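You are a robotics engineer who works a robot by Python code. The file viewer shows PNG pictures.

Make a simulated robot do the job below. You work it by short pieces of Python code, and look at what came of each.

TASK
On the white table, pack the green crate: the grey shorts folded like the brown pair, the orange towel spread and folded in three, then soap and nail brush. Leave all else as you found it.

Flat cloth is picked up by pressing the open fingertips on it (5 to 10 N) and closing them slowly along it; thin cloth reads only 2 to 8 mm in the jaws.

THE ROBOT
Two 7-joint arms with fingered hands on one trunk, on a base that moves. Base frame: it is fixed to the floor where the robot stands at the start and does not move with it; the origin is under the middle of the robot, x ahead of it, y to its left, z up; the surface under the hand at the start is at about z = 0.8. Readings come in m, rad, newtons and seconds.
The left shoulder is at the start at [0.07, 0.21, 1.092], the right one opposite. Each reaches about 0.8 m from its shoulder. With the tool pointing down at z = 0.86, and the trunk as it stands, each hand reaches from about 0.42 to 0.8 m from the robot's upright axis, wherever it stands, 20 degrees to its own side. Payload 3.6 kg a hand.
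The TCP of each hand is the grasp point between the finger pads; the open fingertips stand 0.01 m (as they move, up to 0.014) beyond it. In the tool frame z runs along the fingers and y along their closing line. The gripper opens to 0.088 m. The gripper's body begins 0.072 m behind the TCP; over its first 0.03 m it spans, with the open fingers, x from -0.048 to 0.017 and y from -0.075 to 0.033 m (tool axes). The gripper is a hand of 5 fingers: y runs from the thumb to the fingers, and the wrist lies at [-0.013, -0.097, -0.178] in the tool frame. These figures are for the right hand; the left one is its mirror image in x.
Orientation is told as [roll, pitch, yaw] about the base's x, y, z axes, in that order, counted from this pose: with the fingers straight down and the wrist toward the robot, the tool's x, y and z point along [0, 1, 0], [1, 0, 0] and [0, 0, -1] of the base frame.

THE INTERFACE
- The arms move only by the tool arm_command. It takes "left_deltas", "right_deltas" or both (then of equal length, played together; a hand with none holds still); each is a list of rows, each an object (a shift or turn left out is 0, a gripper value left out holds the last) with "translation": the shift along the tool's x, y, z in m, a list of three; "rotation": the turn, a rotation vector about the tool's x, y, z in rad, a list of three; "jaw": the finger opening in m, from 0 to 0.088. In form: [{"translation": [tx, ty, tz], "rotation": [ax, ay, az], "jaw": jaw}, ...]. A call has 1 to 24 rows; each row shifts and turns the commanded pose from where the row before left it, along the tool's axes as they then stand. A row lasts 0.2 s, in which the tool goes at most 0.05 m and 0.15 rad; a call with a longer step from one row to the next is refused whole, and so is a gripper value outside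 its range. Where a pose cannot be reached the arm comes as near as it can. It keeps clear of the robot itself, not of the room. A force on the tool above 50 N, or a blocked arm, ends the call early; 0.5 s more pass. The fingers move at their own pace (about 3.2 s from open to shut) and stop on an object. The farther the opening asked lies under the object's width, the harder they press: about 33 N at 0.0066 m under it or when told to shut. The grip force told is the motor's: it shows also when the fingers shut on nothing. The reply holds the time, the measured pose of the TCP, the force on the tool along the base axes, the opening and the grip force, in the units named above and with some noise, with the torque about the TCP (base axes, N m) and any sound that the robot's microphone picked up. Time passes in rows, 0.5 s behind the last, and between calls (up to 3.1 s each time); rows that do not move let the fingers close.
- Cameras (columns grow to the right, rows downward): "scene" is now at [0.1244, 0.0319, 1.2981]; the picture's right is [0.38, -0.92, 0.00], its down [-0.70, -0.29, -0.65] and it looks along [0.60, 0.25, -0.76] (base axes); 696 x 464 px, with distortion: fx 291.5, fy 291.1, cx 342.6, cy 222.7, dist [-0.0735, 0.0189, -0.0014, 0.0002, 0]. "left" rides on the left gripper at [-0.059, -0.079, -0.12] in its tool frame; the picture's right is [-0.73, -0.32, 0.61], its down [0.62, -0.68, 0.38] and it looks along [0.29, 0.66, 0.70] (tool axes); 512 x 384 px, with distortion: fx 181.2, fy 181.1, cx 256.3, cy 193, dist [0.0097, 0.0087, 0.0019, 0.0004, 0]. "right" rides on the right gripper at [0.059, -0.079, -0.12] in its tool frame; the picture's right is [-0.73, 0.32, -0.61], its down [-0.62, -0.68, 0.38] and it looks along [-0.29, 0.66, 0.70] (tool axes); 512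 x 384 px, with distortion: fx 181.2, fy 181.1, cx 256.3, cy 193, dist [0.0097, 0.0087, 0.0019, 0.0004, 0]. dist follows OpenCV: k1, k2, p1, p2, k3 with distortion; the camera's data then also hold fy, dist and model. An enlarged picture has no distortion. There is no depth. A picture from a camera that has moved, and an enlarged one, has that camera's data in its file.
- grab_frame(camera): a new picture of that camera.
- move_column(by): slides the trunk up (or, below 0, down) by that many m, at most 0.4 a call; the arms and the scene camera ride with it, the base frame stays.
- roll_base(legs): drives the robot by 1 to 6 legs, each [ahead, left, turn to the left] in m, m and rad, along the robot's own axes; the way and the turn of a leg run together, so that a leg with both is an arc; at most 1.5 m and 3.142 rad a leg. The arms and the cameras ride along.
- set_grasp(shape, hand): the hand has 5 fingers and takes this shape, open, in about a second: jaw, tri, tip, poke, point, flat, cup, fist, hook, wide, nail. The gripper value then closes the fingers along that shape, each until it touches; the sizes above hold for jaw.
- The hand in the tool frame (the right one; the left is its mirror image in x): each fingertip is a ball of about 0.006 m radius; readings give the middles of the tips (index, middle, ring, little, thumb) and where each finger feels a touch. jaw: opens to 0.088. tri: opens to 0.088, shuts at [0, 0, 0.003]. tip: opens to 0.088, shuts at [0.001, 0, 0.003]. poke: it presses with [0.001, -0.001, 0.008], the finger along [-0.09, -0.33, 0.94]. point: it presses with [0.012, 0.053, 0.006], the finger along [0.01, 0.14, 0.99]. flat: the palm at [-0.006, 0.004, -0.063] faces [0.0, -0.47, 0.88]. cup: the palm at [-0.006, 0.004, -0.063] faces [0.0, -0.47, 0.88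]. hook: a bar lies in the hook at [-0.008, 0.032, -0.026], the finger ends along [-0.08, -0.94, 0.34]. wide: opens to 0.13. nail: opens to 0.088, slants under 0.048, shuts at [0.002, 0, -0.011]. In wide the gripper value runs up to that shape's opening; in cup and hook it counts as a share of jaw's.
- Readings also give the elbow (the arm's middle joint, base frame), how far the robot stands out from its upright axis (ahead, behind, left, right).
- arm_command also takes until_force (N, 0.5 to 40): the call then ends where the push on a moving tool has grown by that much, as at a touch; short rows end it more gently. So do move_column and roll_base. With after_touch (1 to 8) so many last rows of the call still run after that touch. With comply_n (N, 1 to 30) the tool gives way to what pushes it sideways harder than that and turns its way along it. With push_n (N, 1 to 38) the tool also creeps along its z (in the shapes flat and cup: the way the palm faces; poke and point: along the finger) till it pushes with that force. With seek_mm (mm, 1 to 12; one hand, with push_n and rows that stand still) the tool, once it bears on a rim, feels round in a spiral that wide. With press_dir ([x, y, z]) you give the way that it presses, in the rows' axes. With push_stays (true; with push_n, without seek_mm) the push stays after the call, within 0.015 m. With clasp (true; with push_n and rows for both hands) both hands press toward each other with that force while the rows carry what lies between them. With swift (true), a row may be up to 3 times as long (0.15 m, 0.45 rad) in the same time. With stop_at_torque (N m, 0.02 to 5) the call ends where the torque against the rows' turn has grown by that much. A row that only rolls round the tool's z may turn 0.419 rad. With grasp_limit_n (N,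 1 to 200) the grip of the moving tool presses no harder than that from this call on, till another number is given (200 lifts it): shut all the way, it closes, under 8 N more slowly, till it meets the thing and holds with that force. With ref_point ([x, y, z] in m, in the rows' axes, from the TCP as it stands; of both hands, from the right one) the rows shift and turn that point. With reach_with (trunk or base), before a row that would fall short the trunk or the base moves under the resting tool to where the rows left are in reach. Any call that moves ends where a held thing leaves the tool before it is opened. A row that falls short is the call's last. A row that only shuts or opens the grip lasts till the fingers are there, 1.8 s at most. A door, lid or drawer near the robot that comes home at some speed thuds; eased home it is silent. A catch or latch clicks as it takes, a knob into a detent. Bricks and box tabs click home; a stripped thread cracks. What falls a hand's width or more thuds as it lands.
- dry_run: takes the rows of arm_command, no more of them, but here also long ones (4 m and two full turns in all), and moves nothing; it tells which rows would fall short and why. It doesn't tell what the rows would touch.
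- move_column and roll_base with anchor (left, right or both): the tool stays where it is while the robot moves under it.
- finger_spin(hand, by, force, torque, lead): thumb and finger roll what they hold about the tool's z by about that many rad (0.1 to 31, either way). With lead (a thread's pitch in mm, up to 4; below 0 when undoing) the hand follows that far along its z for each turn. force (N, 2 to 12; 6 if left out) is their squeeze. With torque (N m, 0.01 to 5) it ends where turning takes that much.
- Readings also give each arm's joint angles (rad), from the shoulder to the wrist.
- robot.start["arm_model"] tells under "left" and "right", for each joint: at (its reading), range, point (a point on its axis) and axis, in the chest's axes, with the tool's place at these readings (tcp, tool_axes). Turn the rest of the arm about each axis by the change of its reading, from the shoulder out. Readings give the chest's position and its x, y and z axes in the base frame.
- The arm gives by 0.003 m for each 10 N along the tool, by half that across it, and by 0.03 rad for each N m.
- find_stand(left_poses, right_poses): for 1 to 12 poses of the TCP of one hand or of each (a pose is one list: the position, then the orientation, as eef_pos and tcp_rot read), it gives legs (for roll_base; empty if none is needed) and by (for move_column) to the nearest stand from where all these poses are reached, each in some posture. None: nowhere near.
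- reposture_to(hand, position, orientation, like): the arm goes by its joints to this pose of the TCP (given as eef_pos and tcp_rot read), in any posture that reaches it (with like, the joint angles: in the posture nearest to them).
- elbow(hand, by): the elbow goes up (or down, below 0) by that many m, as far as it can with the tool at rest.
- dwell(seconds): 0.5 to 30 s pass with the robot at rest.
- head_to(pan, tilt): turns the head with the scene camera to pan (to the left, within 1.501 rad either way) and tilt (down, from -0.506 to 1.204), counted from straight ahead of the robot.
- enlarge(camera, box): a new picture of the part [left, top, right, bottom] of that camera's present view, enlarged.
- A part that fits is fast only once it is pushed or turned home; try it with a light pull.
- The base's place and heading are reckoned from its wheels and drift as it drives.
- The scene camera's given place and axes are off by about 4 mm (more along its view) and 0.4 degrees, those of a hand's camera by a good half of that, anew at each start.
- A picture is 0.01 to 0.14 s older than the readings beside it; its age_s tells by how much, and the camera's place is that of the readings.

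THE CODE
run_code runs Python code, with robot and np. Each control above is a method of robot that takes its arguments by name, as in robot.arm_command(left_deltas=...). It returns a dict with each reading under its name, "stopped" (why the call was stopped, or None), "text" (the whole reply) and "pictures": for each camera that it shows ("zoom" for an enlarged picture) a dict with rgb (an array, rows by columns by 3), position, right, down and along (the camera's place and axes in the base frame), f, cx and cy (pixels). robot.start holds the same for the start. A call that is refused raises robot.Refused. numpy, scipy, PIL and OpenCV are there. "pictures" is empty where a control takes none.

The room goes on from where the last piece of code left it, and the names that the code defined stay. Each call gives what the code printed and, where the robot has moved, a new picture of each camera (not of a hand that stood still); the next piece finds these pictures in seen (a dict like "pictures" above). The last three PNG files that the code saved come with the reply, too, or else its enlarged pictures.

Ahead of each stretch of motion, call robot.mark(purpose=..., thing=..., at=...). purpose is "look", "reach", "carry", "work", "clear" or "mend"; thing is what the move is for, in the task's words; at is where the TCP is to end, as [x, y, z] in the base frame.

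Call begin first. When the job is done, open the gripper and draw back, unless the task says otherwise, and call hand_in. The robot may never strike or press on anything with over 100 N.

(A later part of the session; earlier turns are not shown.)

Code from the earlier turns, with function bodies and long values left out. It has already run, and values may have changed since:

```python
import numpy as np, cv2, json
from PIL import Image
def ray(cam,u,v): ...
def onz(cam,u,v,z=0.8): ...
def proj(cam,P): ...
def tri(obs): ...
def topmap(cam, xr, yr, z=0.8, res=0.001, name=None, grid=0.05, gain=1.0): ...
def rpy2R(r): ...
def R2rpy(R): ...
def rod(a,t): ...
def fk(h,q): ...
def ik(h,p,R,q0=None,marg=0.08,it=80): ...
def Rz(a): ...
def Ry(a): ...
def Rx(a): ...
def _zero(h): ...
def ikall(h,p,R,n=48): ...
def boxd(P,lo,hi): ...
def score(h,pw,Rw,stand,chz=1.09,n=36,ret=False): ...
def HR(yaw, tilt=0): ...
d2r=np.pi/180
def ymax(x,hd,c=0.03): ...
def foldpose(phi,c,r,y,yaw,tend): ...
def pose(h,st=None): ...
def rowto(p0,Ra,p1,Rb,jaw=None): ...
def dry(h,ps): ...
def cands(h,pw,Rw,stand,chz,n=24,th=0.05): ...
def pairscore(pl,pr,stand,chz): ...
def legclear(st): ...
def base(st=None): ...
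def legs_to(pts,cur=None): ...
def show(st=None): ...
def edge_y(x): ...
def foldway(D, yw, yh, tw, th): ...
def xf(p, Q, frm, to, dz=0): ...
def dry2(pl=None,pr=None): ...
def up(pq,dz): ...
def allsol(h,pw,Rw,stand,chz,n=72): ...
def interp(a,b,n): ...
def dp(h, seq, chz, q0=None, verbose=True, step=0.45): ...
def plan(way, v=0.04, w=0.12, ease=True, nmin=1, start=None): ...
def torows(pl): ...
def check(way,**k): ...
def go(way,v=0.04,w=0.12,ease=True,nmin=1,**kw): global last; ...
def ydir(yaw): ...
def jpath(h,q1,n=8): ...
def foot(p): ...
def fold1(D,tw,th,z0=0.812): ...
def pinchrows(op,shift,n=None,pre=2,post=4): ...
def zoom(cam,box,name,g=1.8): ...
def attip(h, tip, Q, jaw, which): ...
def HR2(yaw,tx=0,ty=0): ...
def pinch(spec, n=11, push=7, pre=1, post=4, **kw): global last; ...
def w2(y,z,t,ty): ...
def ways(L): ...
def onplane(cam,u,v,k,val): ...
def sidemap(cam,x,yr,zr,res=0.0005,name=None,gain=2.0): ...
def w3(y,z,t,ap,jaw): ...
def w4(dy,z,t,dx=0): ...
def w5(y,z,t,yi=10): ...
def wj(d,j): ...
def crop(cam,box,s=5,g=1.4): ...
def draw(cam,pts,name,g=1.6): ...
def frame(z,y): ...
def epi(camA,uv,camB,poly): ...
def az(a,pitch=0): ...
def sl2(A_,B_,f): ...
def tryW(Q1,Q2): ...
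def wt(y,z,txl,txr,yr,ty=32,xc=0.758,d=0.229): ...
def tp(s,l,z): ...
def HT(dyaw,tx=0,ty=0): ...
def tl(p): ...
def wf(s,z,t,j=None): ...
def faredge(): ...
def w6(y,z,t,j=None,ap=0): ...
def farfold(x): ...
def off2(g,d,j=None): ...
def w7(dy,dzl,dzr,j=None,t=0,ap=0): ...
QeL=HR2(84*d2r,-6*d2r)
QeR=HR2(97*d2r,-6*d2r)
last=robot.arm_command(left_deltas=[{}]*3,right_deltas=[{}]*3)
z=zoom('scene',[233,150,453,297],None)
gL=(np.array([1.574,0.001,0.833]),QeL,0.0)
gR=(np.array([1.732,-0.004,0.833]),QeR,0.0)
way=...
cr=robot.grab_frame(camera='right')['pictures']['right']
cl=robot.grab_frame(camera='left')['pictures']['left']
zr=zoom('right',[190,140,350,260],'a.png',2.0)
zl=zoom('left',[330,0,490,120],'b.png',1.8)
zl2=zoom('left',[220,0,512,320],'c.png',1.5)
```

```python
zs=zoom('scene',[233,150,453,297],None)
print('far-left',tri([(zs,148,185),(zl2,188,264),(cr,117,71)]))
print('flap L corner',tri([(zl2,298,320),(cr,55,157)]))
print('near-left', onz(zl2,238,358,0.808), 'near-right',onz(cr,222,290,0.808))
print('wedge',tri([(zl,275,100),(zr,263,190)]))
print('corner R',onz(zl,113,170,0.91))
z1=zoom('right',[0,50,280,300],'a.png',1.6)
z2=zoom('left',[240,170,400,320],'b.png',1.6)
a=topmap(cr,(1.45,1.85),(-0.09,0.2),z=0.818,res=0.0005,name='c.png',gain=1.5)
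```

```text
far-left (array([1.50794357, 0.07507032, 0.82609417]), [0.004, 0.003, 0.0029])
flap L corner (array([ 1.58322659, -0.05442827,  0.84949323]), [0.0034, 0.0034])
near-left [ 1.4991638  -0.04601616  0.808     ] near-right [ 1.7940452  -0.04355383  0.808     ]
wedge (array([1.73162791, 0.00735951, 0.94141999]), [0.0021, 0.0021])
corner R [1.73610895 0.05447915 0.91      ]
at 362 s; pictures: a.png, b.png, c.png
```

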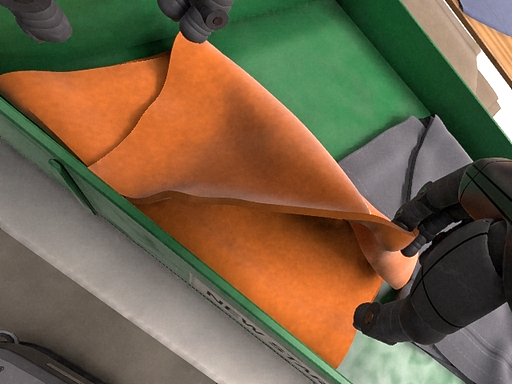

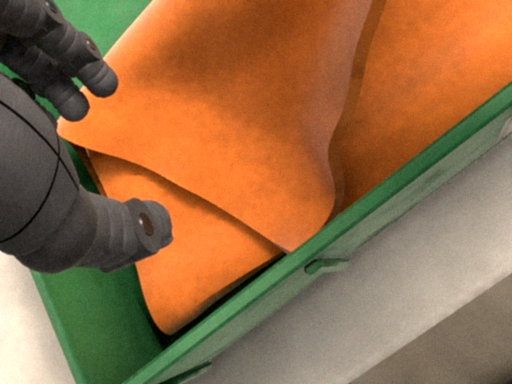

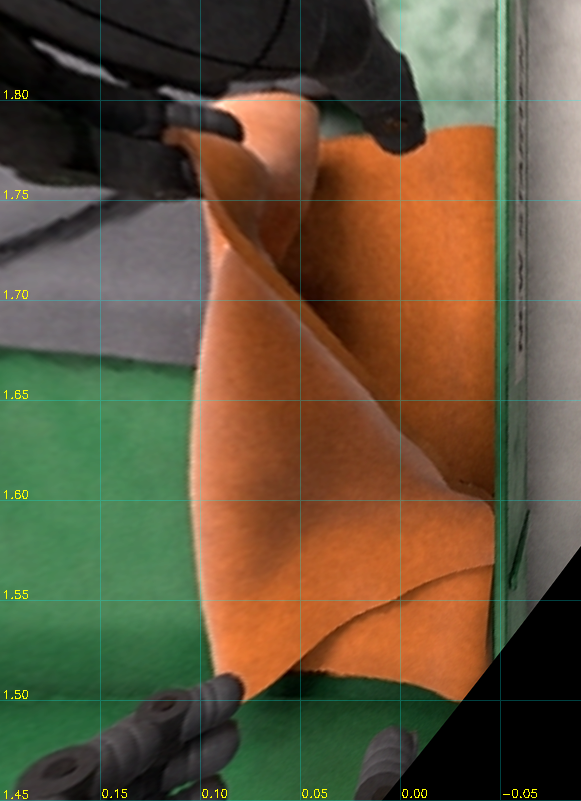

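```python
robot.mark(purpose='mend',thing='orange towel',at=[1.732,-0.008,0.836])
go({'right':[(np.array([1.735,-0.005,0.88]),QeR,0.03),(np.array([1.732,-0.008,0.836]),QeR,0.022)]},v=0.015)
show()
zs=zoom('scene',[233,150,453,297],'a.png',1.3)
zl2=zoom('left',[220,40,512,340],'b.png',1.5)
zr=zoom('right',[100,100,340,340],'c.png',1.6)
```

```text
t 364.1 stopped None base [1.616, -0.4621, 1.595] chest [1.6181, -0.4588, 1.1447]
  left [1.569, -0.0116, 0.9225] [-0.009, 0.103, 1.463] F [0.2, -1.5, 1.1] gap 0.0389 0.0 q [1.929, 0.469, -2.068, 2.136, 1.073, -1.117, 1.702]
  right [1.7318, -0.0077, 0.8361] [0.014, 0.103, 1.691] F [0.2, -0.2, 1.3] gap 0.0221 0.1 q [1.686, 0.75, -2.142, 2.169, 0.738, -1.066, 1.646]
  > right joints allow a turn about the tool's z of: [2.094, -0.698]
at 364 s; pictures: scene, right, a.png, b.png, c.png
```

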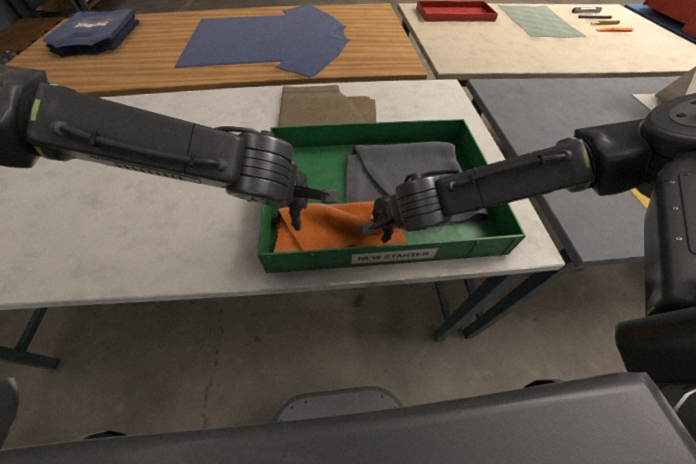

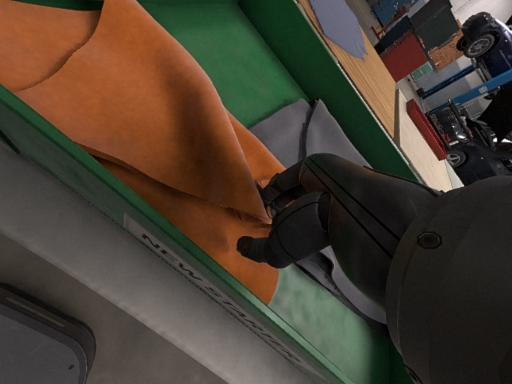

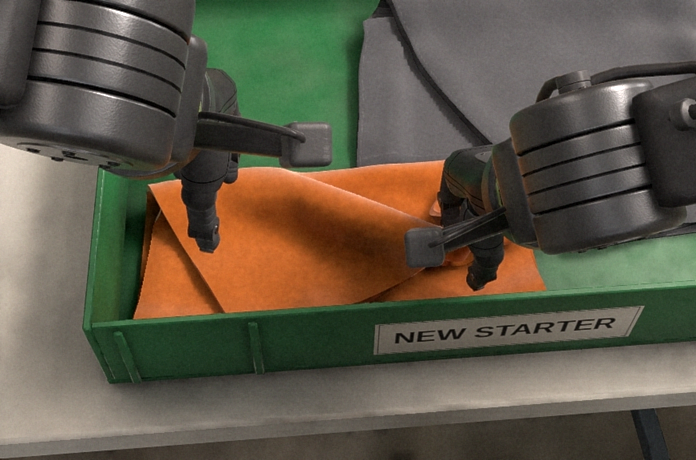

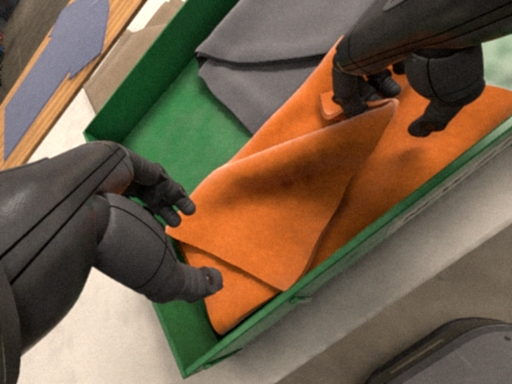

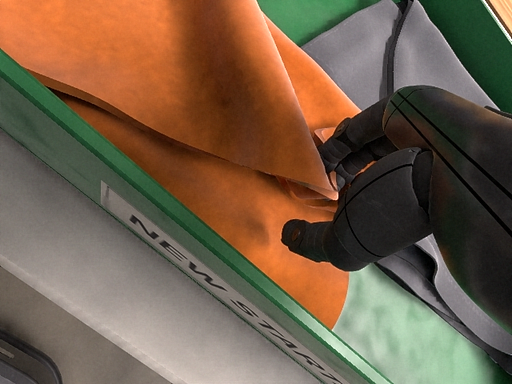

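```python
cr=robot.grab_frame(camera='right')['pictures']['right']
cl=robot.grab_frame(camera='left')['pictures']['left']
zl=zoom('left',[370,50,512,160],'a.png',1.5)
a=topmap(cl,(1.45,1.85),(-0.09,0.2),z=0.82,res=0.0005,gain=1.4)
b=topmap(zs,(1.45,1.85),(-0.09,0.2),z=0.82,res=0.0005,gain=1.2)
Image.fromarray(np.hstack([a,b])).save('b.png')
print('far-left',tri([(zs,148,185),(zl2,167,231)]))
print('ridge start',tri([(zs,280,169),(zl2,222,167),(cr,208,80)]))
print('flap L corner',onz(zl2,282,291,0.822))
print(last['right_fingertips'])
```

```text
far-left (array([1.50315657, 0.0878722 , 0.81222108]), [0.0024, 0.0024])
ridge start (array([1.60868655, 0.07810687, 0.83704138]), [0.0061, 0.0057, 0.0006])
flap L corner [ 1.5763122  -0.05317432  0.822     ]
[[0.0049, 0.0153, 0.0026], [-0.0094, 0.0179, 0.0027], [-0.0227, 0.0166, 0.0001], [-0.0365, 0.0193, -0.0096], [0.0003, -0.017, 0.0027]]
at 364 s; pictures: a.png, b.png
```

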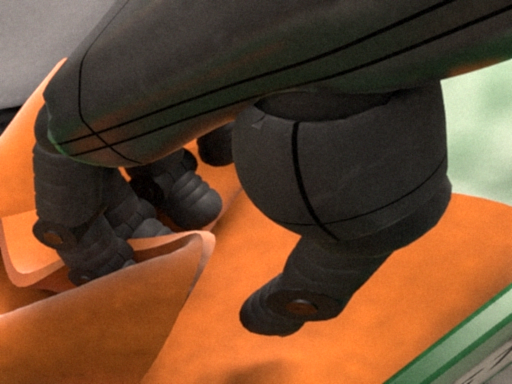

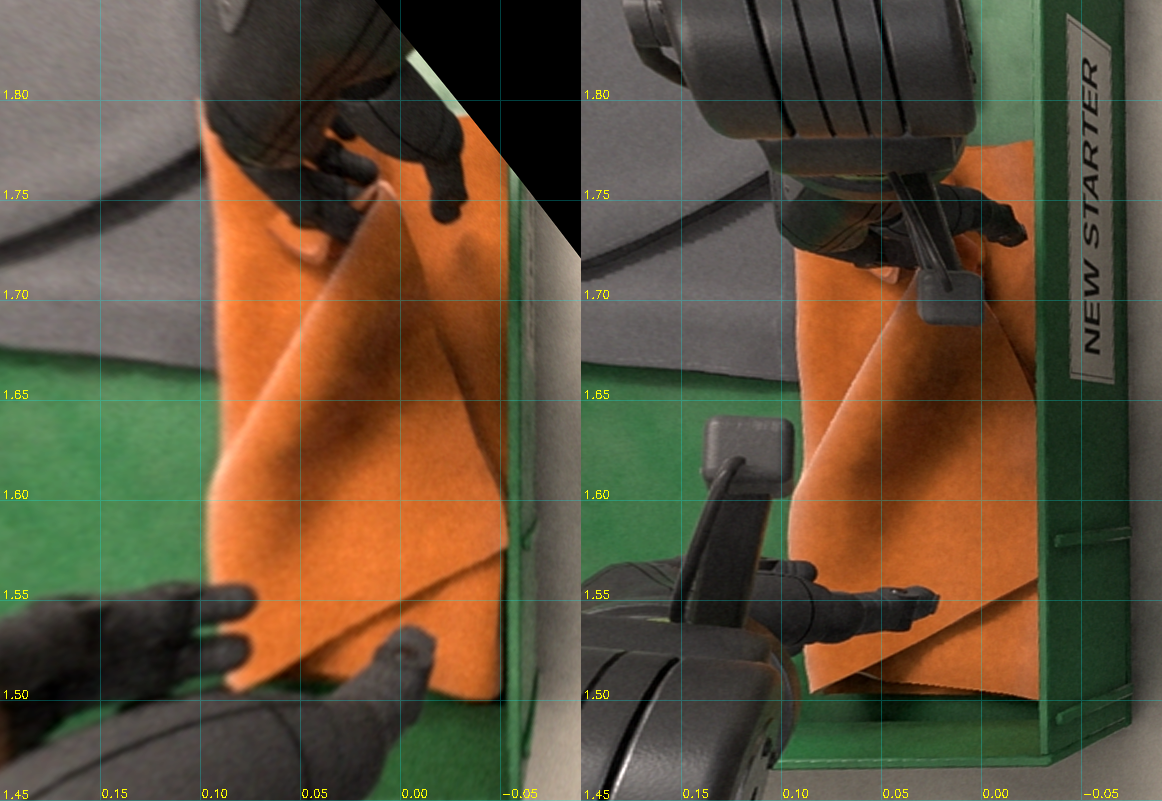

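```python
P1=np.array([1.597,-0.002,0.829]);P2=np.array([1.545,-0.003,0.829])
Q1=HR2(d2r(62) if callable(d2r) else 62*d2r,0);Q2=HR2(d2r(38) if callable(d2r) else 38*d2r,0)
print(np.round(Q1,2))
way={'left':[(P1+[-0.005,0,0.04],Q1,0.012),(P1,Q1,0.008)],'right':[(np.array([1.732,-0.008,0.831]),QeR,0.022),(np.array([1.732,-0.008,0.8262]),QeR,0.022)]}
ok=check({'left':way['left']+[(P2,Q2,0.008)],'right':way['right']+way['right'][-1:]},v=0.02,w=0.08)
if ok:
    robot.mark(purpose='mend',thing='orange towel',at=P1.tolist())
    go(way,v=0.02,w=0.08,nmin=8)
    show()
    zs=zoom('scene',[233,150,453,297],'a.png',1.3)
    zr=zoom('right',[0,20,340,300],'c.png',1.6)
```

```text
[[-0.88  0.47  0.  ]
 [ 0.47  0.88  0.  ]
 [ 0.    0.   -1.  ]]
14 rows: every row is in reach
t 367.3 stopped None base [1.616, -0.4621, 1.595] chest [1.6179, -0.4594, 1.144]
  left [1.5973, -0.0014, 0.8293] [0.0, 0.0, 1.087] F [0.8, -1.2, 1.3] gap 0.0083 0.0 q [1.695, 0.421, -2.176, 2.018, 0.641, -0.86, 1.569]
  right [1.7319, -0.0079, 0.8283] [0.007, 0.101, 1.7] F [-0.6, -0.3, 5.5] gap 0.0221 0.1 q [1.686, 0.737, -2.168, 2.159, 0.717, -1.049, 1.66]
  > left joints allow a turn about the tool's z of: [0.698, -1.047]
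  > right joints allow a turn about the tool's z of: [2.094, -0.698]
at 367 s; pictures: scene, right, left, a.png, c.png
```

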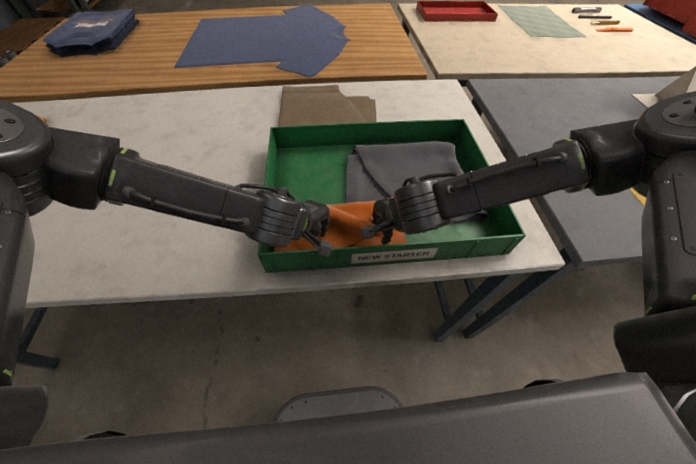

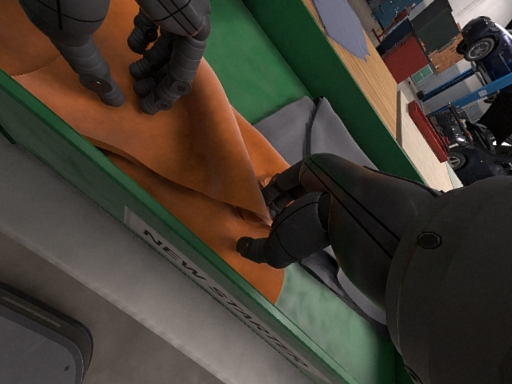

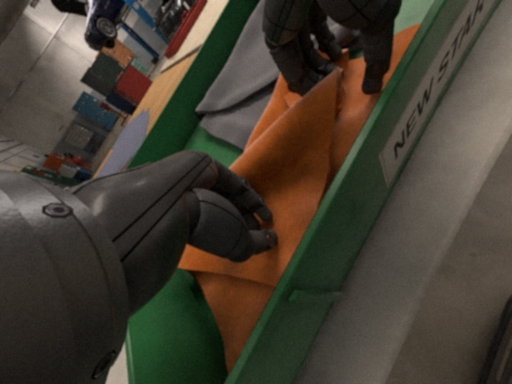

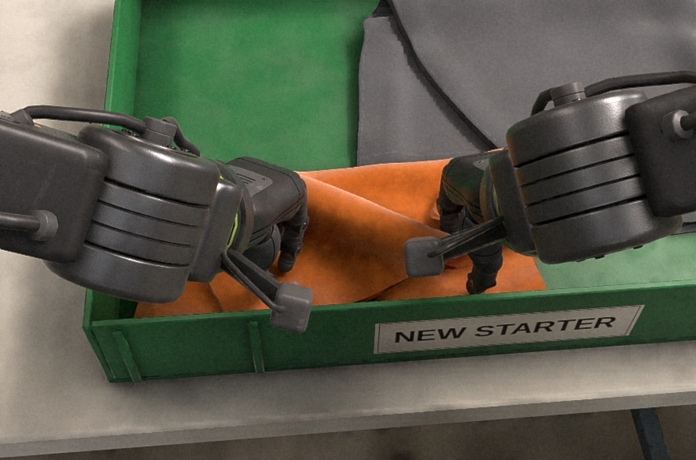

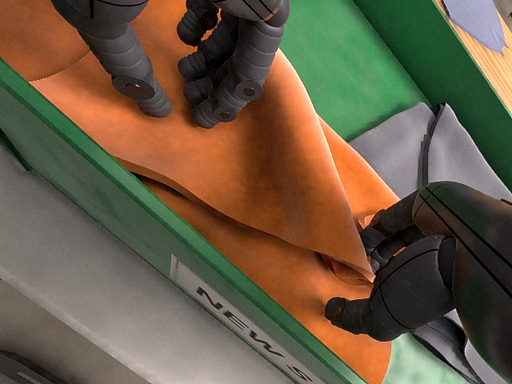

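```python
robot.mark(purpose='mend',thing='orange towel',at=[1.545,-0.003,0.826])
way={'left':[(np.array([1.595,-0.002,0.8258]),Q1,0.008),(np.array([1.57,-0.002,0.8255]),HR2(50*d2r if not callable(d2r) else d2r(50),0),0.008),(np.array([1.545,-0.003,0.8255]),Q2,0.008)]}
go(way,v=0.006,w=0.05)
show()
zs=zoom('scene',[233,150,453,297],'a.png',1.3)
zl=zoom('left',[130,30,430,380],'b.png',1.6)
zr=zoom('right',[0,0,340,300],'c.png',1.6)
```

```text
t 370.1 stopped None base [1.616, -0.4621, 1.595] chest [1.6178, -0.4599, 1.1438]
  left [1.5451, -0.0026, 0.8265] [-0.002, -0.005, 0.658] F [2.5, -0.3, 3.2] gap 0.0094 0.1 q [1.752, 0.627, -2.276, 1.99, 0.843, -0.426, 0.901]
  right [1.7313, -0.0083, 0.828] [0.007, 0.101, 1.7] F [-1.5, -0.8, 6.4] gap 0.0221 0.0 q [1.684, 0.735, -2.168, 2.157, 0.716, -1.049, 1.662]
  > left joints allow a turn about the tool's z of: [0.175, -2.793]
at 370 s; pictures: scene, left, a.png, b.png, c.png
```

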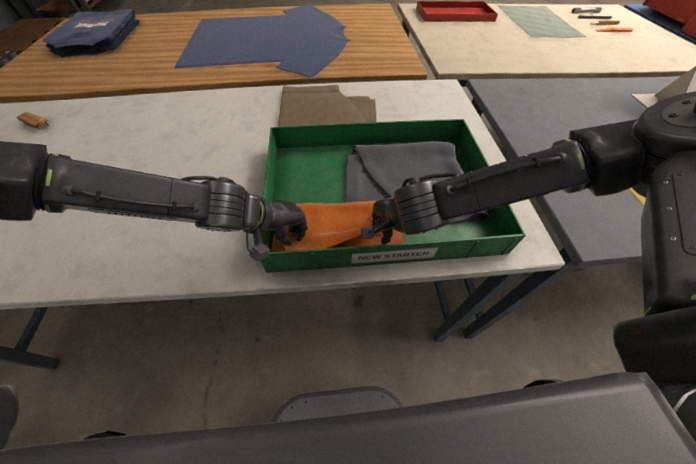

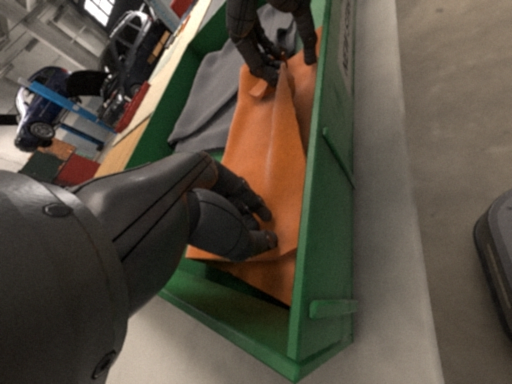

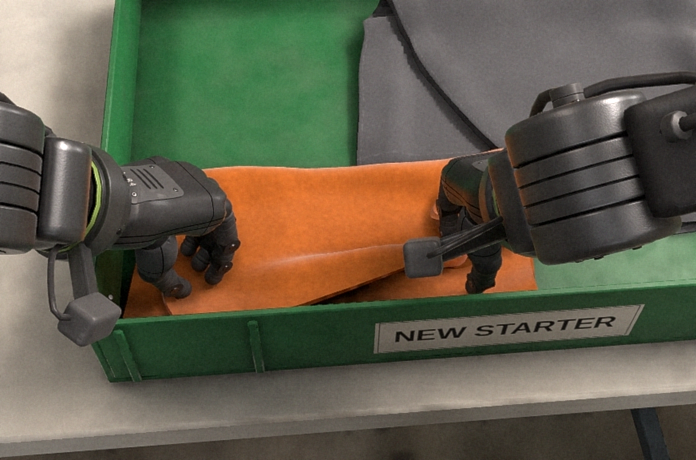

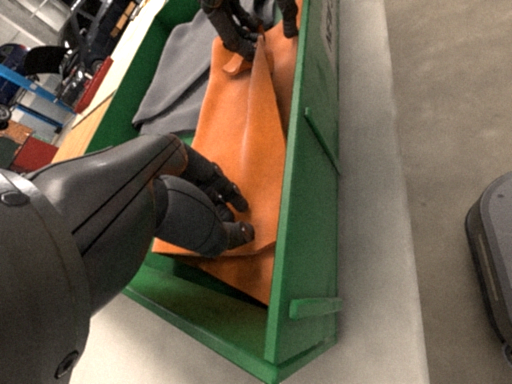

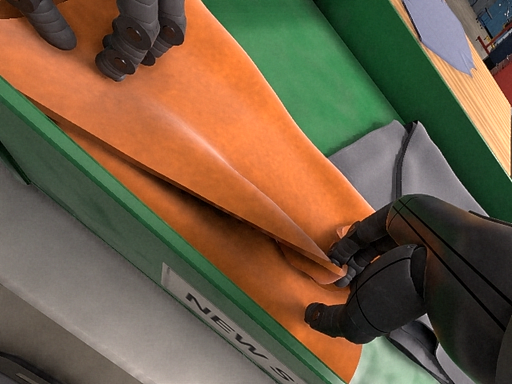

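```python
D=(lambda a: d2r(a)) if callable(d2r) else (lambda a:a*d2r)
QA=HR2(D(65),D(-4),D(10));QB=HR2(D(40),0,D(22));QC=HR2(D(35),0,D(25))
wr=[attip('right',[1.734,0.007,0.838],QA,0.022,'f'),attip('right',[1.748,0.002,0.846],QB,0.026,'f'),attip('right',[1.775,-0.002,0.852],QC,0.03,'f')]
Lp=(np.array([1.545,-0.003,0.8235]),Q2,0.008)
if check({'right':wr},v=0.01,w=0.1):
    robot.mark(purpose='mend',thing='orange towel',at=wr[-1][0].tolist())
    go({'left':[Lp,Lp,Lp],'right':wr},v=0.01,w=0.1)
    show();print(last['right_fingertips'])
    zs=zoom('scene',[233,150,453,297],'a.png',1.3)
    zl=zoom('left',[200,20,360,200],'b.png',1.6)
    zr=zoom('right',[100,100,400,330],'c.png',1.6)
```

```text
15 rows: every row is in reach
t 374.9 stopped None base [1.616, -0.4621, 1.595] chest [1.6182, -0.4596, 1.143]
  left [1.5454, -0.0027, 0.8247] [0.0, 0.003, 0.665] F [1.0, -1.4, 7.0] gap 0.0059 0.1 q [1.717, 0.644, -2.229, 1.99, 0.871, -0.466, 0.853]
  right [1.7623, -0.0131, 0.8599] [0.258, 0.354, 0.653] F [-0.7, -0.3, -0.4] gap 0.0311 0.1 q [1.723, 0.84, -2.073, 2.201, 1.035, -1.272, 2.562]
  > left joints allow a turn about the tool's z of: [0.175, -2.793]
  > right joints allow a turn about the tool's z of: [1.571, -6.283]
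[[0.005, 0.0214, 0.0025], [-0.0087, 0.0212, 0.0026], [-0.0245, 0.0209, 0.0002], [-0.0358, 0.0233, -0.01], [-0.0013, -0.0216, 0.0017]]
at 375 s; pictures: scene, right, a.png, b.png, c.png
```

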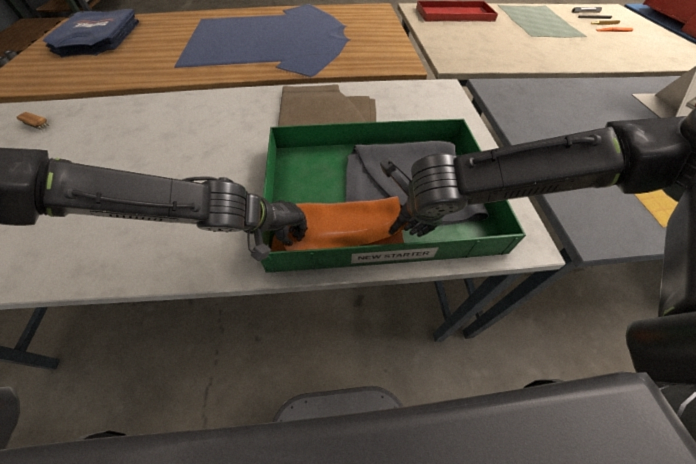

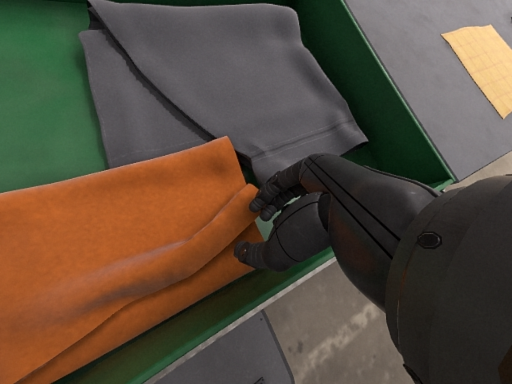

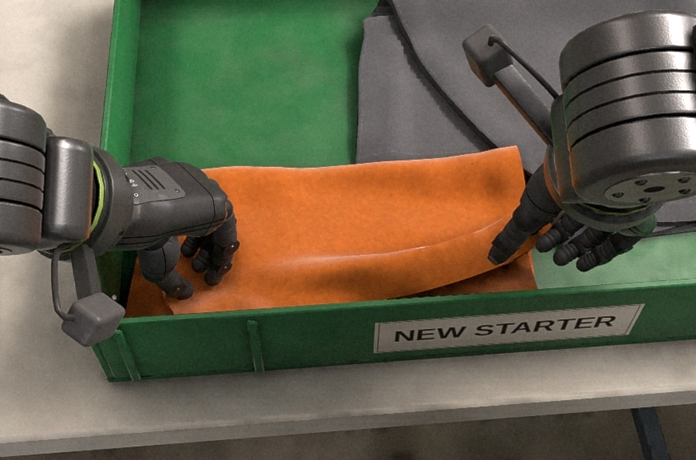

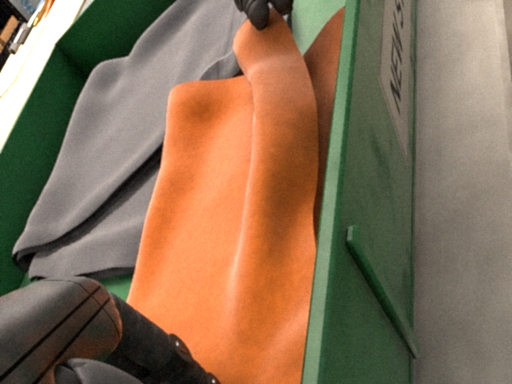

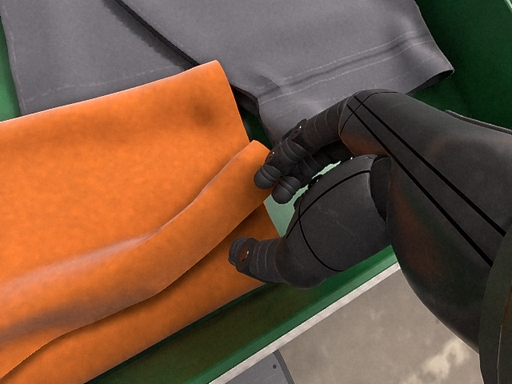

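```python
zl=zoom('left',[245,0,325,60],'b.png',1.6)
zr=zoom('right',[215,170,305,238],'c.png',1.8)
zs2=zoom('scene',[375,200,445,247],'a.png',1.5)
```

```text
at 375 s; pictures: b.png, c.png, a.png
```

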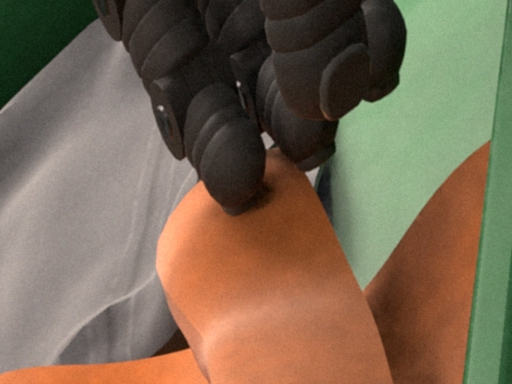

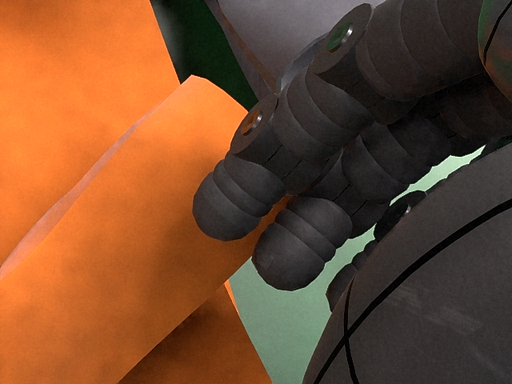

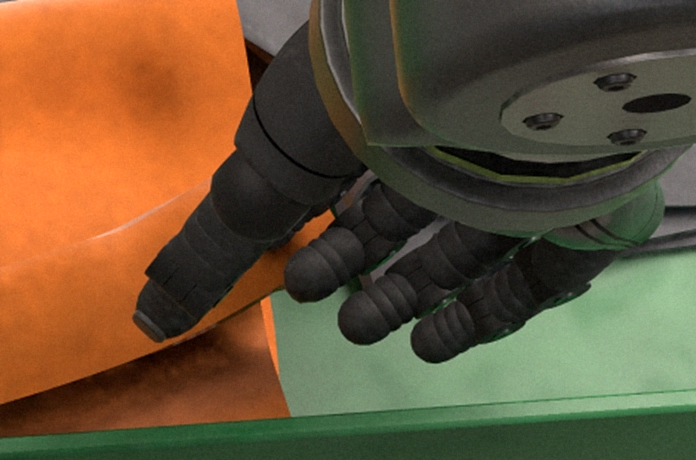

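```python
zr=zoom('right',[100,100,400,330],None)
zs=zoom('scene',[233,150,453,297],None)
def curve3(c1,P1,c2,P2,zr_=(0.80,0.88)):
    P2=np.array(P2,float);dense=np.concatenate([np.linspace(a,b,60) for a,b in zip(P2,P2[1:])])
    for u,v in P1:
        zz=np.arange(*zr_,0.0005);X=np.array([onz(c1,u,v,z) for z in zz]);uv=proj(c2,X)
        d=np.linalg.norm(uv[:,None]-dense[None],axis=2).min(1);i=d.argmin();print(X[i].round(3),round(d[i],1))
print('edge');curve3(zs,[(387,299),(440,287),(490,271),(527,255)],zr,[(5,376),(45,343),(100,320),(155,293),(205,248),(255,212),(275,195)])
print('far fold');curve3(zs,[(310,169),(380,161),(450,156),(517,146)],zr,[(-100,143),(0,122),(100,98),(185,72),(217,60)])
print('ripple');curve3(zs,[(380,254),(430,246),(480,226),(510,208)],zr,[(0,275),(100,248),(155,233),(205,190),(252,141)])
print(onz(zs,517,146,0.825),onz(zr,268,282,0.81))
```

```text
edge
[ 1.671 -0.029  0.824] 0.4
[ 1.706 -0.028  0.833] 0.1
[ 1.741 -0.018  0.833] 0.3
[ 1.766 -0.012  0.842] 0.5
far fold
[1.625 0.099 0.808] 0.3
[1.677 0.086 0.83 ] 0.4
[1.728 0.082 0.835] 0.5
[1.776 0.081 0.844] 0.3
ripple
[1.669 0.007 0.824] 0.3
[1.702e+00 1.000e-03 8.390e-01] 0.3
[1.736 0.006 0.853] 0.4
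[1.756 0.014 0.861] 0.5
[1.7817748  0.09710749 0.825     ] [ 1.76366598 -0.05670527  0.81      ]
at 375 s; pictures: 482_zoom.png, 483_zoom.png
```

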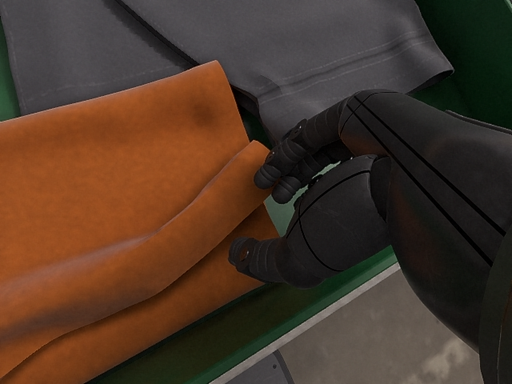

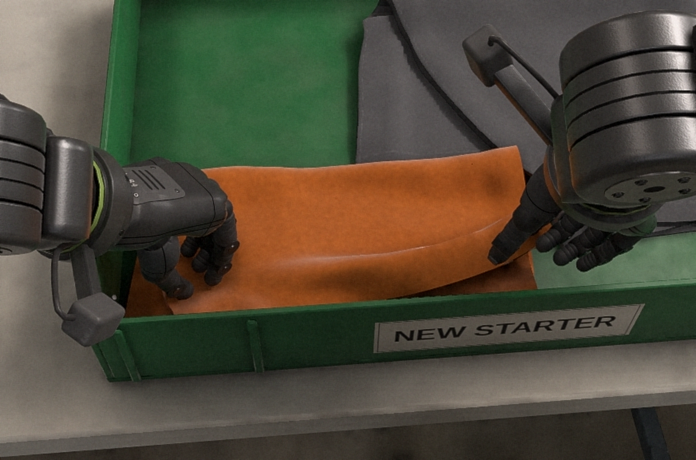

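```python
robot.mark(purpose='mend',thing='orange towel',at=[1.785,-0.02,0.878])
QD=HR2(D(50),D(-5),D(18))
go({'right':[attip('right',[1.793,-0.008,0.858],QC,0.026,'f'),attip('right',[1.795,-0.012,0.874],QD,0.016,'f')]},v=0.01,w=0.08)
show()
zs=zoom('scene',[233,150,453,297],'a.png',1.3)
zl=zoom('left',[200,0,360,180],'b.png',1.6)
zr=zoom('right',[60,100,400,360],'c.png',1.6)
```

```text
t 377.1 stopped None base [1.616, -0.4621, 1.595] chest [1.6183, -0.4596, 1.1428]
  left [1.5454, -0.0026, 0.8246] [0.0, 0.003, 0.667] F [0.6, -0.5, 6.8] gap 0.009 0.0 q [1.717, 0.644, -2.229, 1.99, 0.871, -0.466, 0.853]
  right [1.7869, -0.0219, 0.8803] [0.187, 0.269, 0.885] F [-0.1, -0.2, -0.1] gap 0.0146 0.0 q [1.826, 0.92, -2.122, 2.265, 1.033, -1.272, 2.262]
  > right joints allow a turn about the tool's z of: [1.745, -1.222]
at 377 s; pictures: scene, right, a.png, b.png, c.png
```

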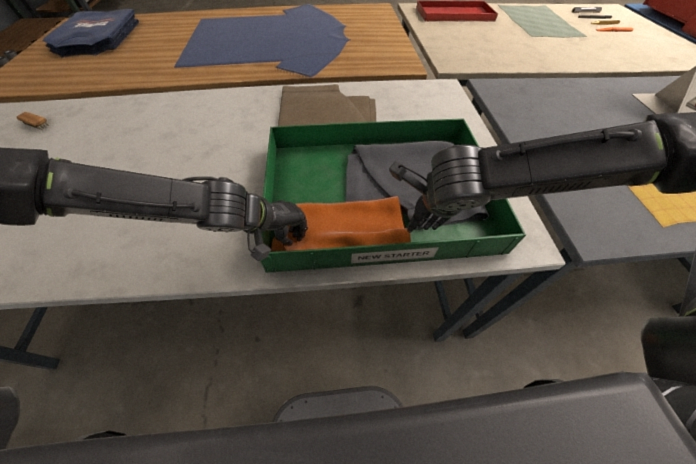

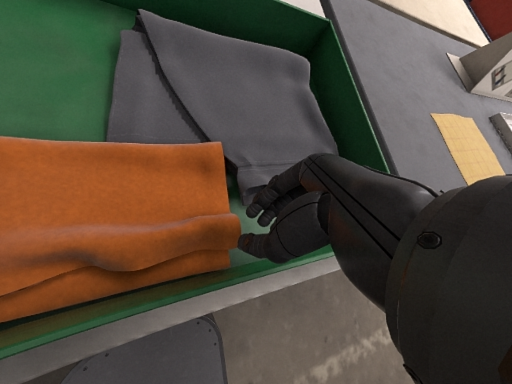

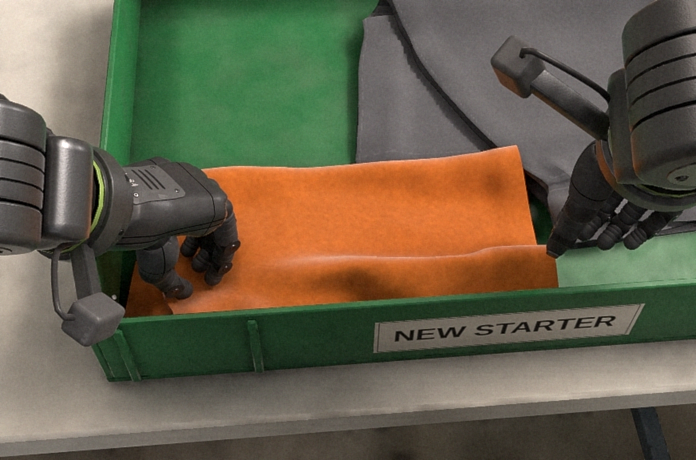

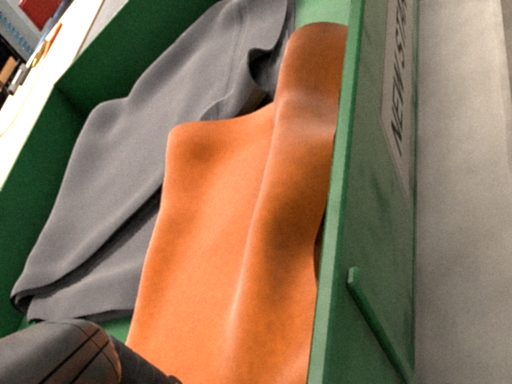

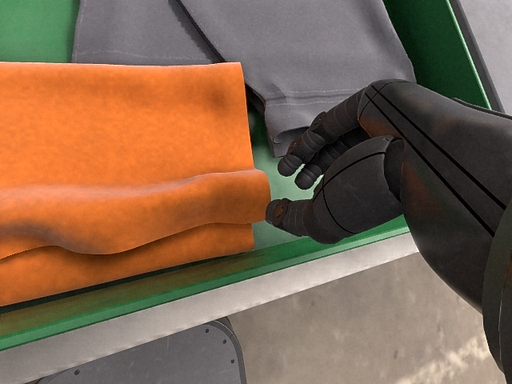

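```python
print('right side');curve3(zr,[(243,63),(249,120),(253,165),(262,171),(268,180),(270,195),(265,220)],zl,[(170,128),(185,123),(240,117),(272,102),(278,75),(285,45),(300,27),(325,22),(346,26),(370,40)])
print('right side s');curve3(zs,[(518,147),(527,195),(535,240),(546,247),(555,260),(557,285)],zl,[(170,128),(185,123),(240,117),(272,102),(278,75),(285,45),(300,27),(325,22),(346,26),(370,40)])
for p in [(0,260),(50,245),(90,253),(135,248),(200,225),(265,220)]:print('edge',onz(zr,*p,0.82).round(3))
for p in [(0,303),(130,275),(253,248)]:print('near',onz(zr,*p,0.81).round(3))
for p in [(0,62),(130,65),(243,63)]:print('far',onz(zr,*p,0.822).round(3))
z=zoom('right',[120,180,270,292],'a.png',1.6)
```

```text
right side
[1.784 0.08  0.847] 4.8
[1.786 0.039 0.83 ] 0.4
[1.784 0.003 0.831] 0.2
[ 1.788 -0.003  0.837] 0.2
[ 1.789 -0.011  0.844] 0.2
[ 1.788 -0.021  0.846] 0.1
[ 1.784 -0.037  0.84 ] 0.3
right side s
[1.774 0.073 0.852] 6.0
[1.777 0.041 0.837] 0.2
[1.778 0.008 0.828] 0.3
[ 1.78  -0.007  0.842] 0.1
[ 1.781 -0.023  0.849] 0.1
[ 1.781 -0.037  0.841] 0.2
edge [ 1.64 -0.03  0.82]
edge [ 1.661 -0.027  0.82 ]
edge [ 1.68  -0.036  0.82 ]
edge [ 1.703 -0.038  0.82 ]
edge [ 1.743 -0.032  0.82 ]
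edge [ 1.789 -0.038  0.82 ]
near [ 1.636 -0.052  0.81 ]
near [ 1.699 -0.054  0.81 ]
near [ 1.779 -0.056  0.81 ]
far [1.634 0.091 0.822]
far [1.706 0.091 0.822]
far [1.791 0.095 0.822]
at 377 s; pictures: a.png
```

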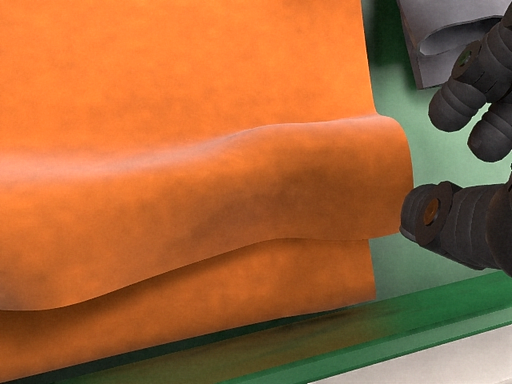

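```python
QS=HR2(D(88),D(-13),D(3))
s0=attip('right',[1.648,0.0,0.8245],QS,0.003,'f');s1=attip('right',[1.70,-0.010,0.8238],QS,0.003,'f');s2=attip('right',[1.765,-0.024,0.8238],QS,0.003,'f')
appr=[attip('right',[1.72,-0.005,0.885],HR2(D(75),D(-10),D(8)),0.008,'f'),off2(s0,[0,0,0.03]),s0]
if check({'right':appr+[s1,s2]},v=0.03,w=0.12):
    robot.mark(purpose='mend',thing='orange towel',at=s2[0].tolist())
    go({'right':appr},v=0.025,w=0.12)
    print(last['right_wrist_force'],last['right_eef_pos'])
    go({'right':[s1,s2]},v=0.01)
    show()
    zs=zoom('scene',[233,150,453,297],'a.png',1.3)
    zl=zoom('left',[200,0,360,180],'b.png',1.6)
    zr=zoom('right',[0,40,400,360],'c.png',1.6)
```

```text
13 rows: every row is in reach
[-0.9, -0.3, 1.9] [1.647, -0.0075, 0.8294]
t 383.5 stopped None base [1.616, -0.4621, 1.595] chest [1.6178, -0.4595, 1.1444]
  left [1.5449, -0.0024, 0.8247] [0.0, 0.003, 0.667] F [0.3, -0.1, 7.0] gap 0.0067 0.1 q [1.714, 0.642, -2.229, 1.986, 0.867, -0.466, 0.855]
  right [1.7658, -0.0303, 0.828] [0.047, 0.227, 1.531] F [-2.4, -0.2, 2.3] gap 0.0036 0.1 q [1.719, 0.841, -2.192, 2.196, 0.862, -1.058, 1.693]
  > right joints allow a turn about the tool's z of: [1.92, -0.698]
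at 384 s; pictures: scene, right, a.png, b.png, c.png
```

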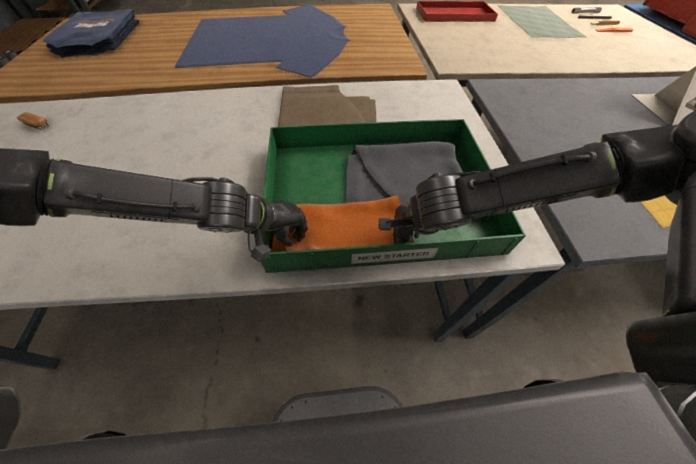

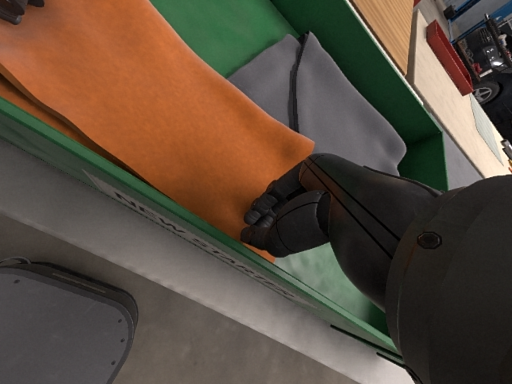

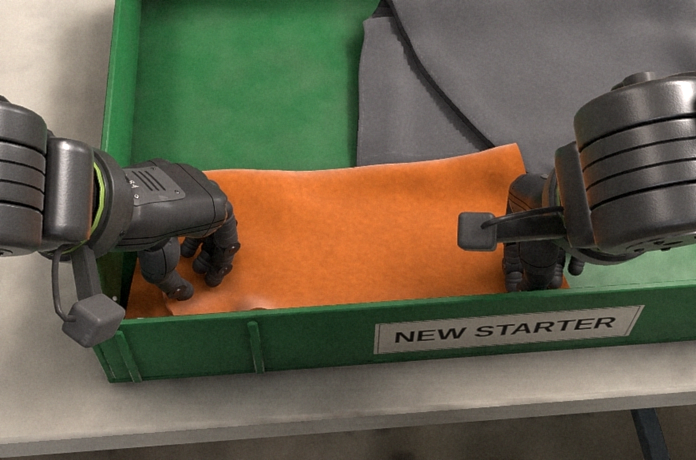

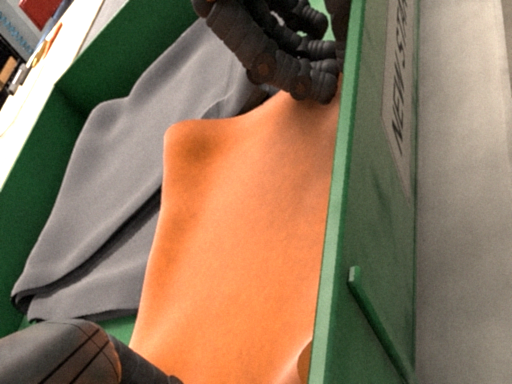

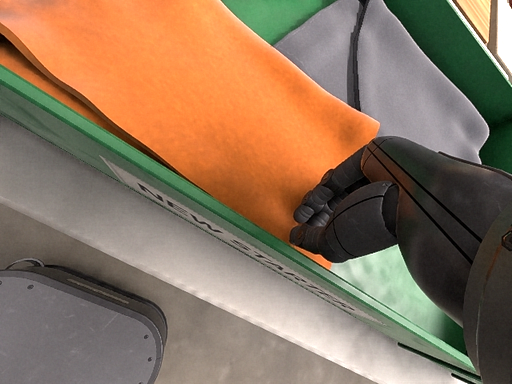

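```python
robot.mark(purpose='clear',thing='orange towel',at=[1.77,-0.02,0.865])
go({'left':[(np.array([1.548,0.0,0.86]),Q2,0.008)],'right':[(np.array([1.772,-0.022,0.865]),QS,0.003)]},v=0.012)
show()
zs=zoom('scene',[233,150,453,297],'a.png',1.3)
zl=zoom('left',[130,0,430,340],'b.png',1.6)
zr=zoom('right',[0,0,400,360],'c.png',1.6)
```

```text
t 385.0 stopped None base [1.6161, -0.4621, 1.595] chest [1.618, -0.4589, 1.1443]
  left [1.5478, -0.0008, 0.8574] [0.0, 0.005, 0.665] F [0.3, -0.6, 0.5] gap 0.0079 0.1 q [1.777, 0.667, -2.187, 2.026, 1.011, -0.511, 0.757]
  right [1.772, -0.0217, 0.8651] [0.047, 0.229, 1.539] F [-1.1, 0.0, 1.1] gap 0.0041 0.0 q [1.815, 0.885, -2.161, 2.215, 0.991, -1.079, 1.592]
  > left joints allow a turn about the tool's z of: [0.175, -2.793]
  > right joints allow a turn about the tool's z of: [1.745, -0.698]
at 385 s; pictures: scene, right, left, a.png, b.png, c.png
```

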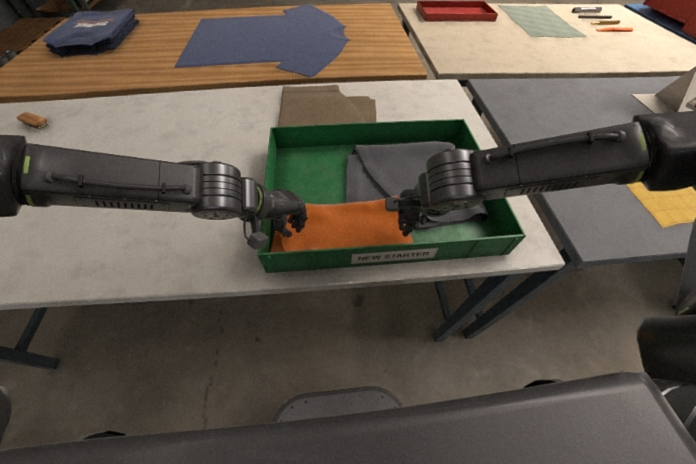

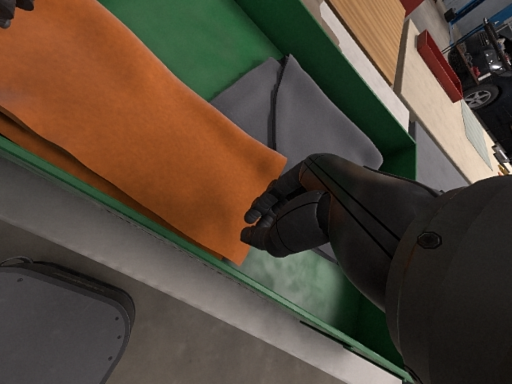

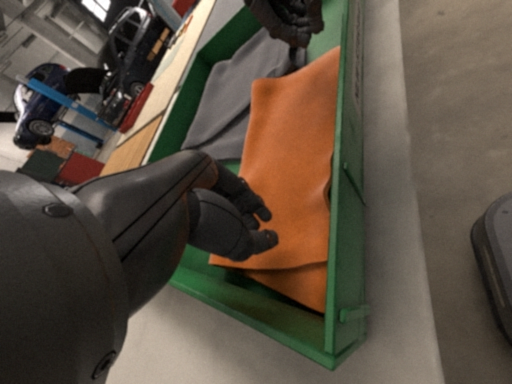

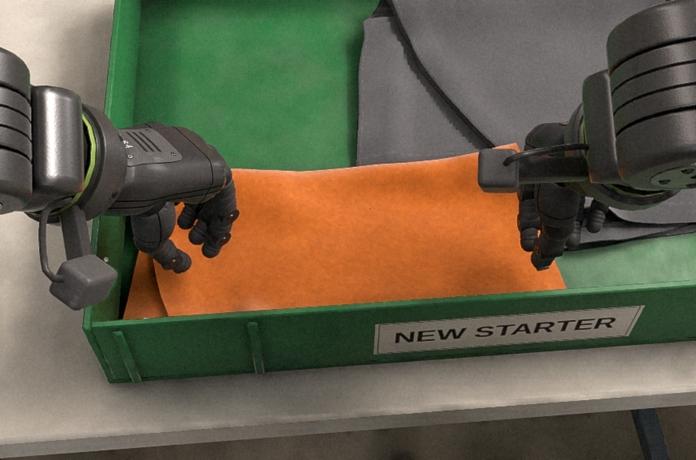

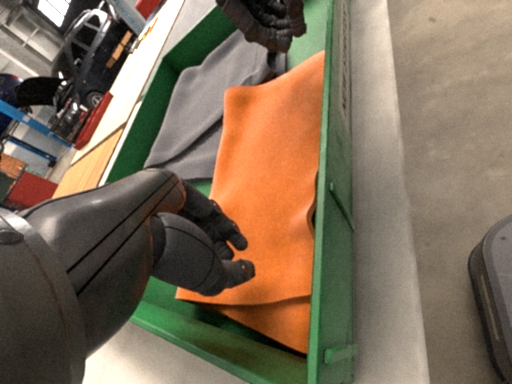

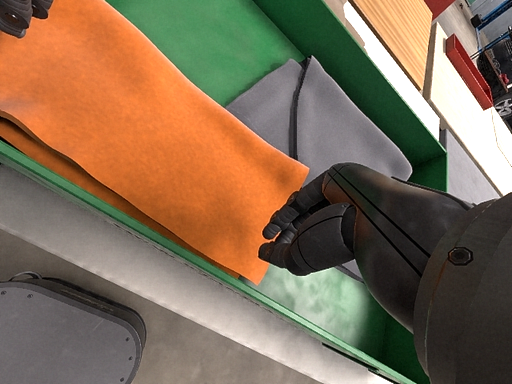

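```python
cr=robot.grab_frame(camera='right')['pictures']['right']
cl=robot.grab_frame(camera='left')['pictures']['left']
a=topmap(cl,(1.45,1.87),(-0.09,0.2),z=0.818,res=0.0008,gain=1.4)
b=topmap(zs,(1.45,1.87),(-0.09,0.2),z=0.818,res=0.0008,gain=1.2)
c=topmap(cr,(1.45,1.87),(-0.09,0.2),z=0.818,res=0.0008,gain=1.5)
Image.fromarray(np.hstack([a,b,c])).save('a.png')
z=zoom('left',[190,220,350,340],'b.png',1.8)
z=zoom('scene',[0,90,90,150],'c.png',1.2)
```

```text
at 385 s; pictures: a.png, b.png, c.png
```

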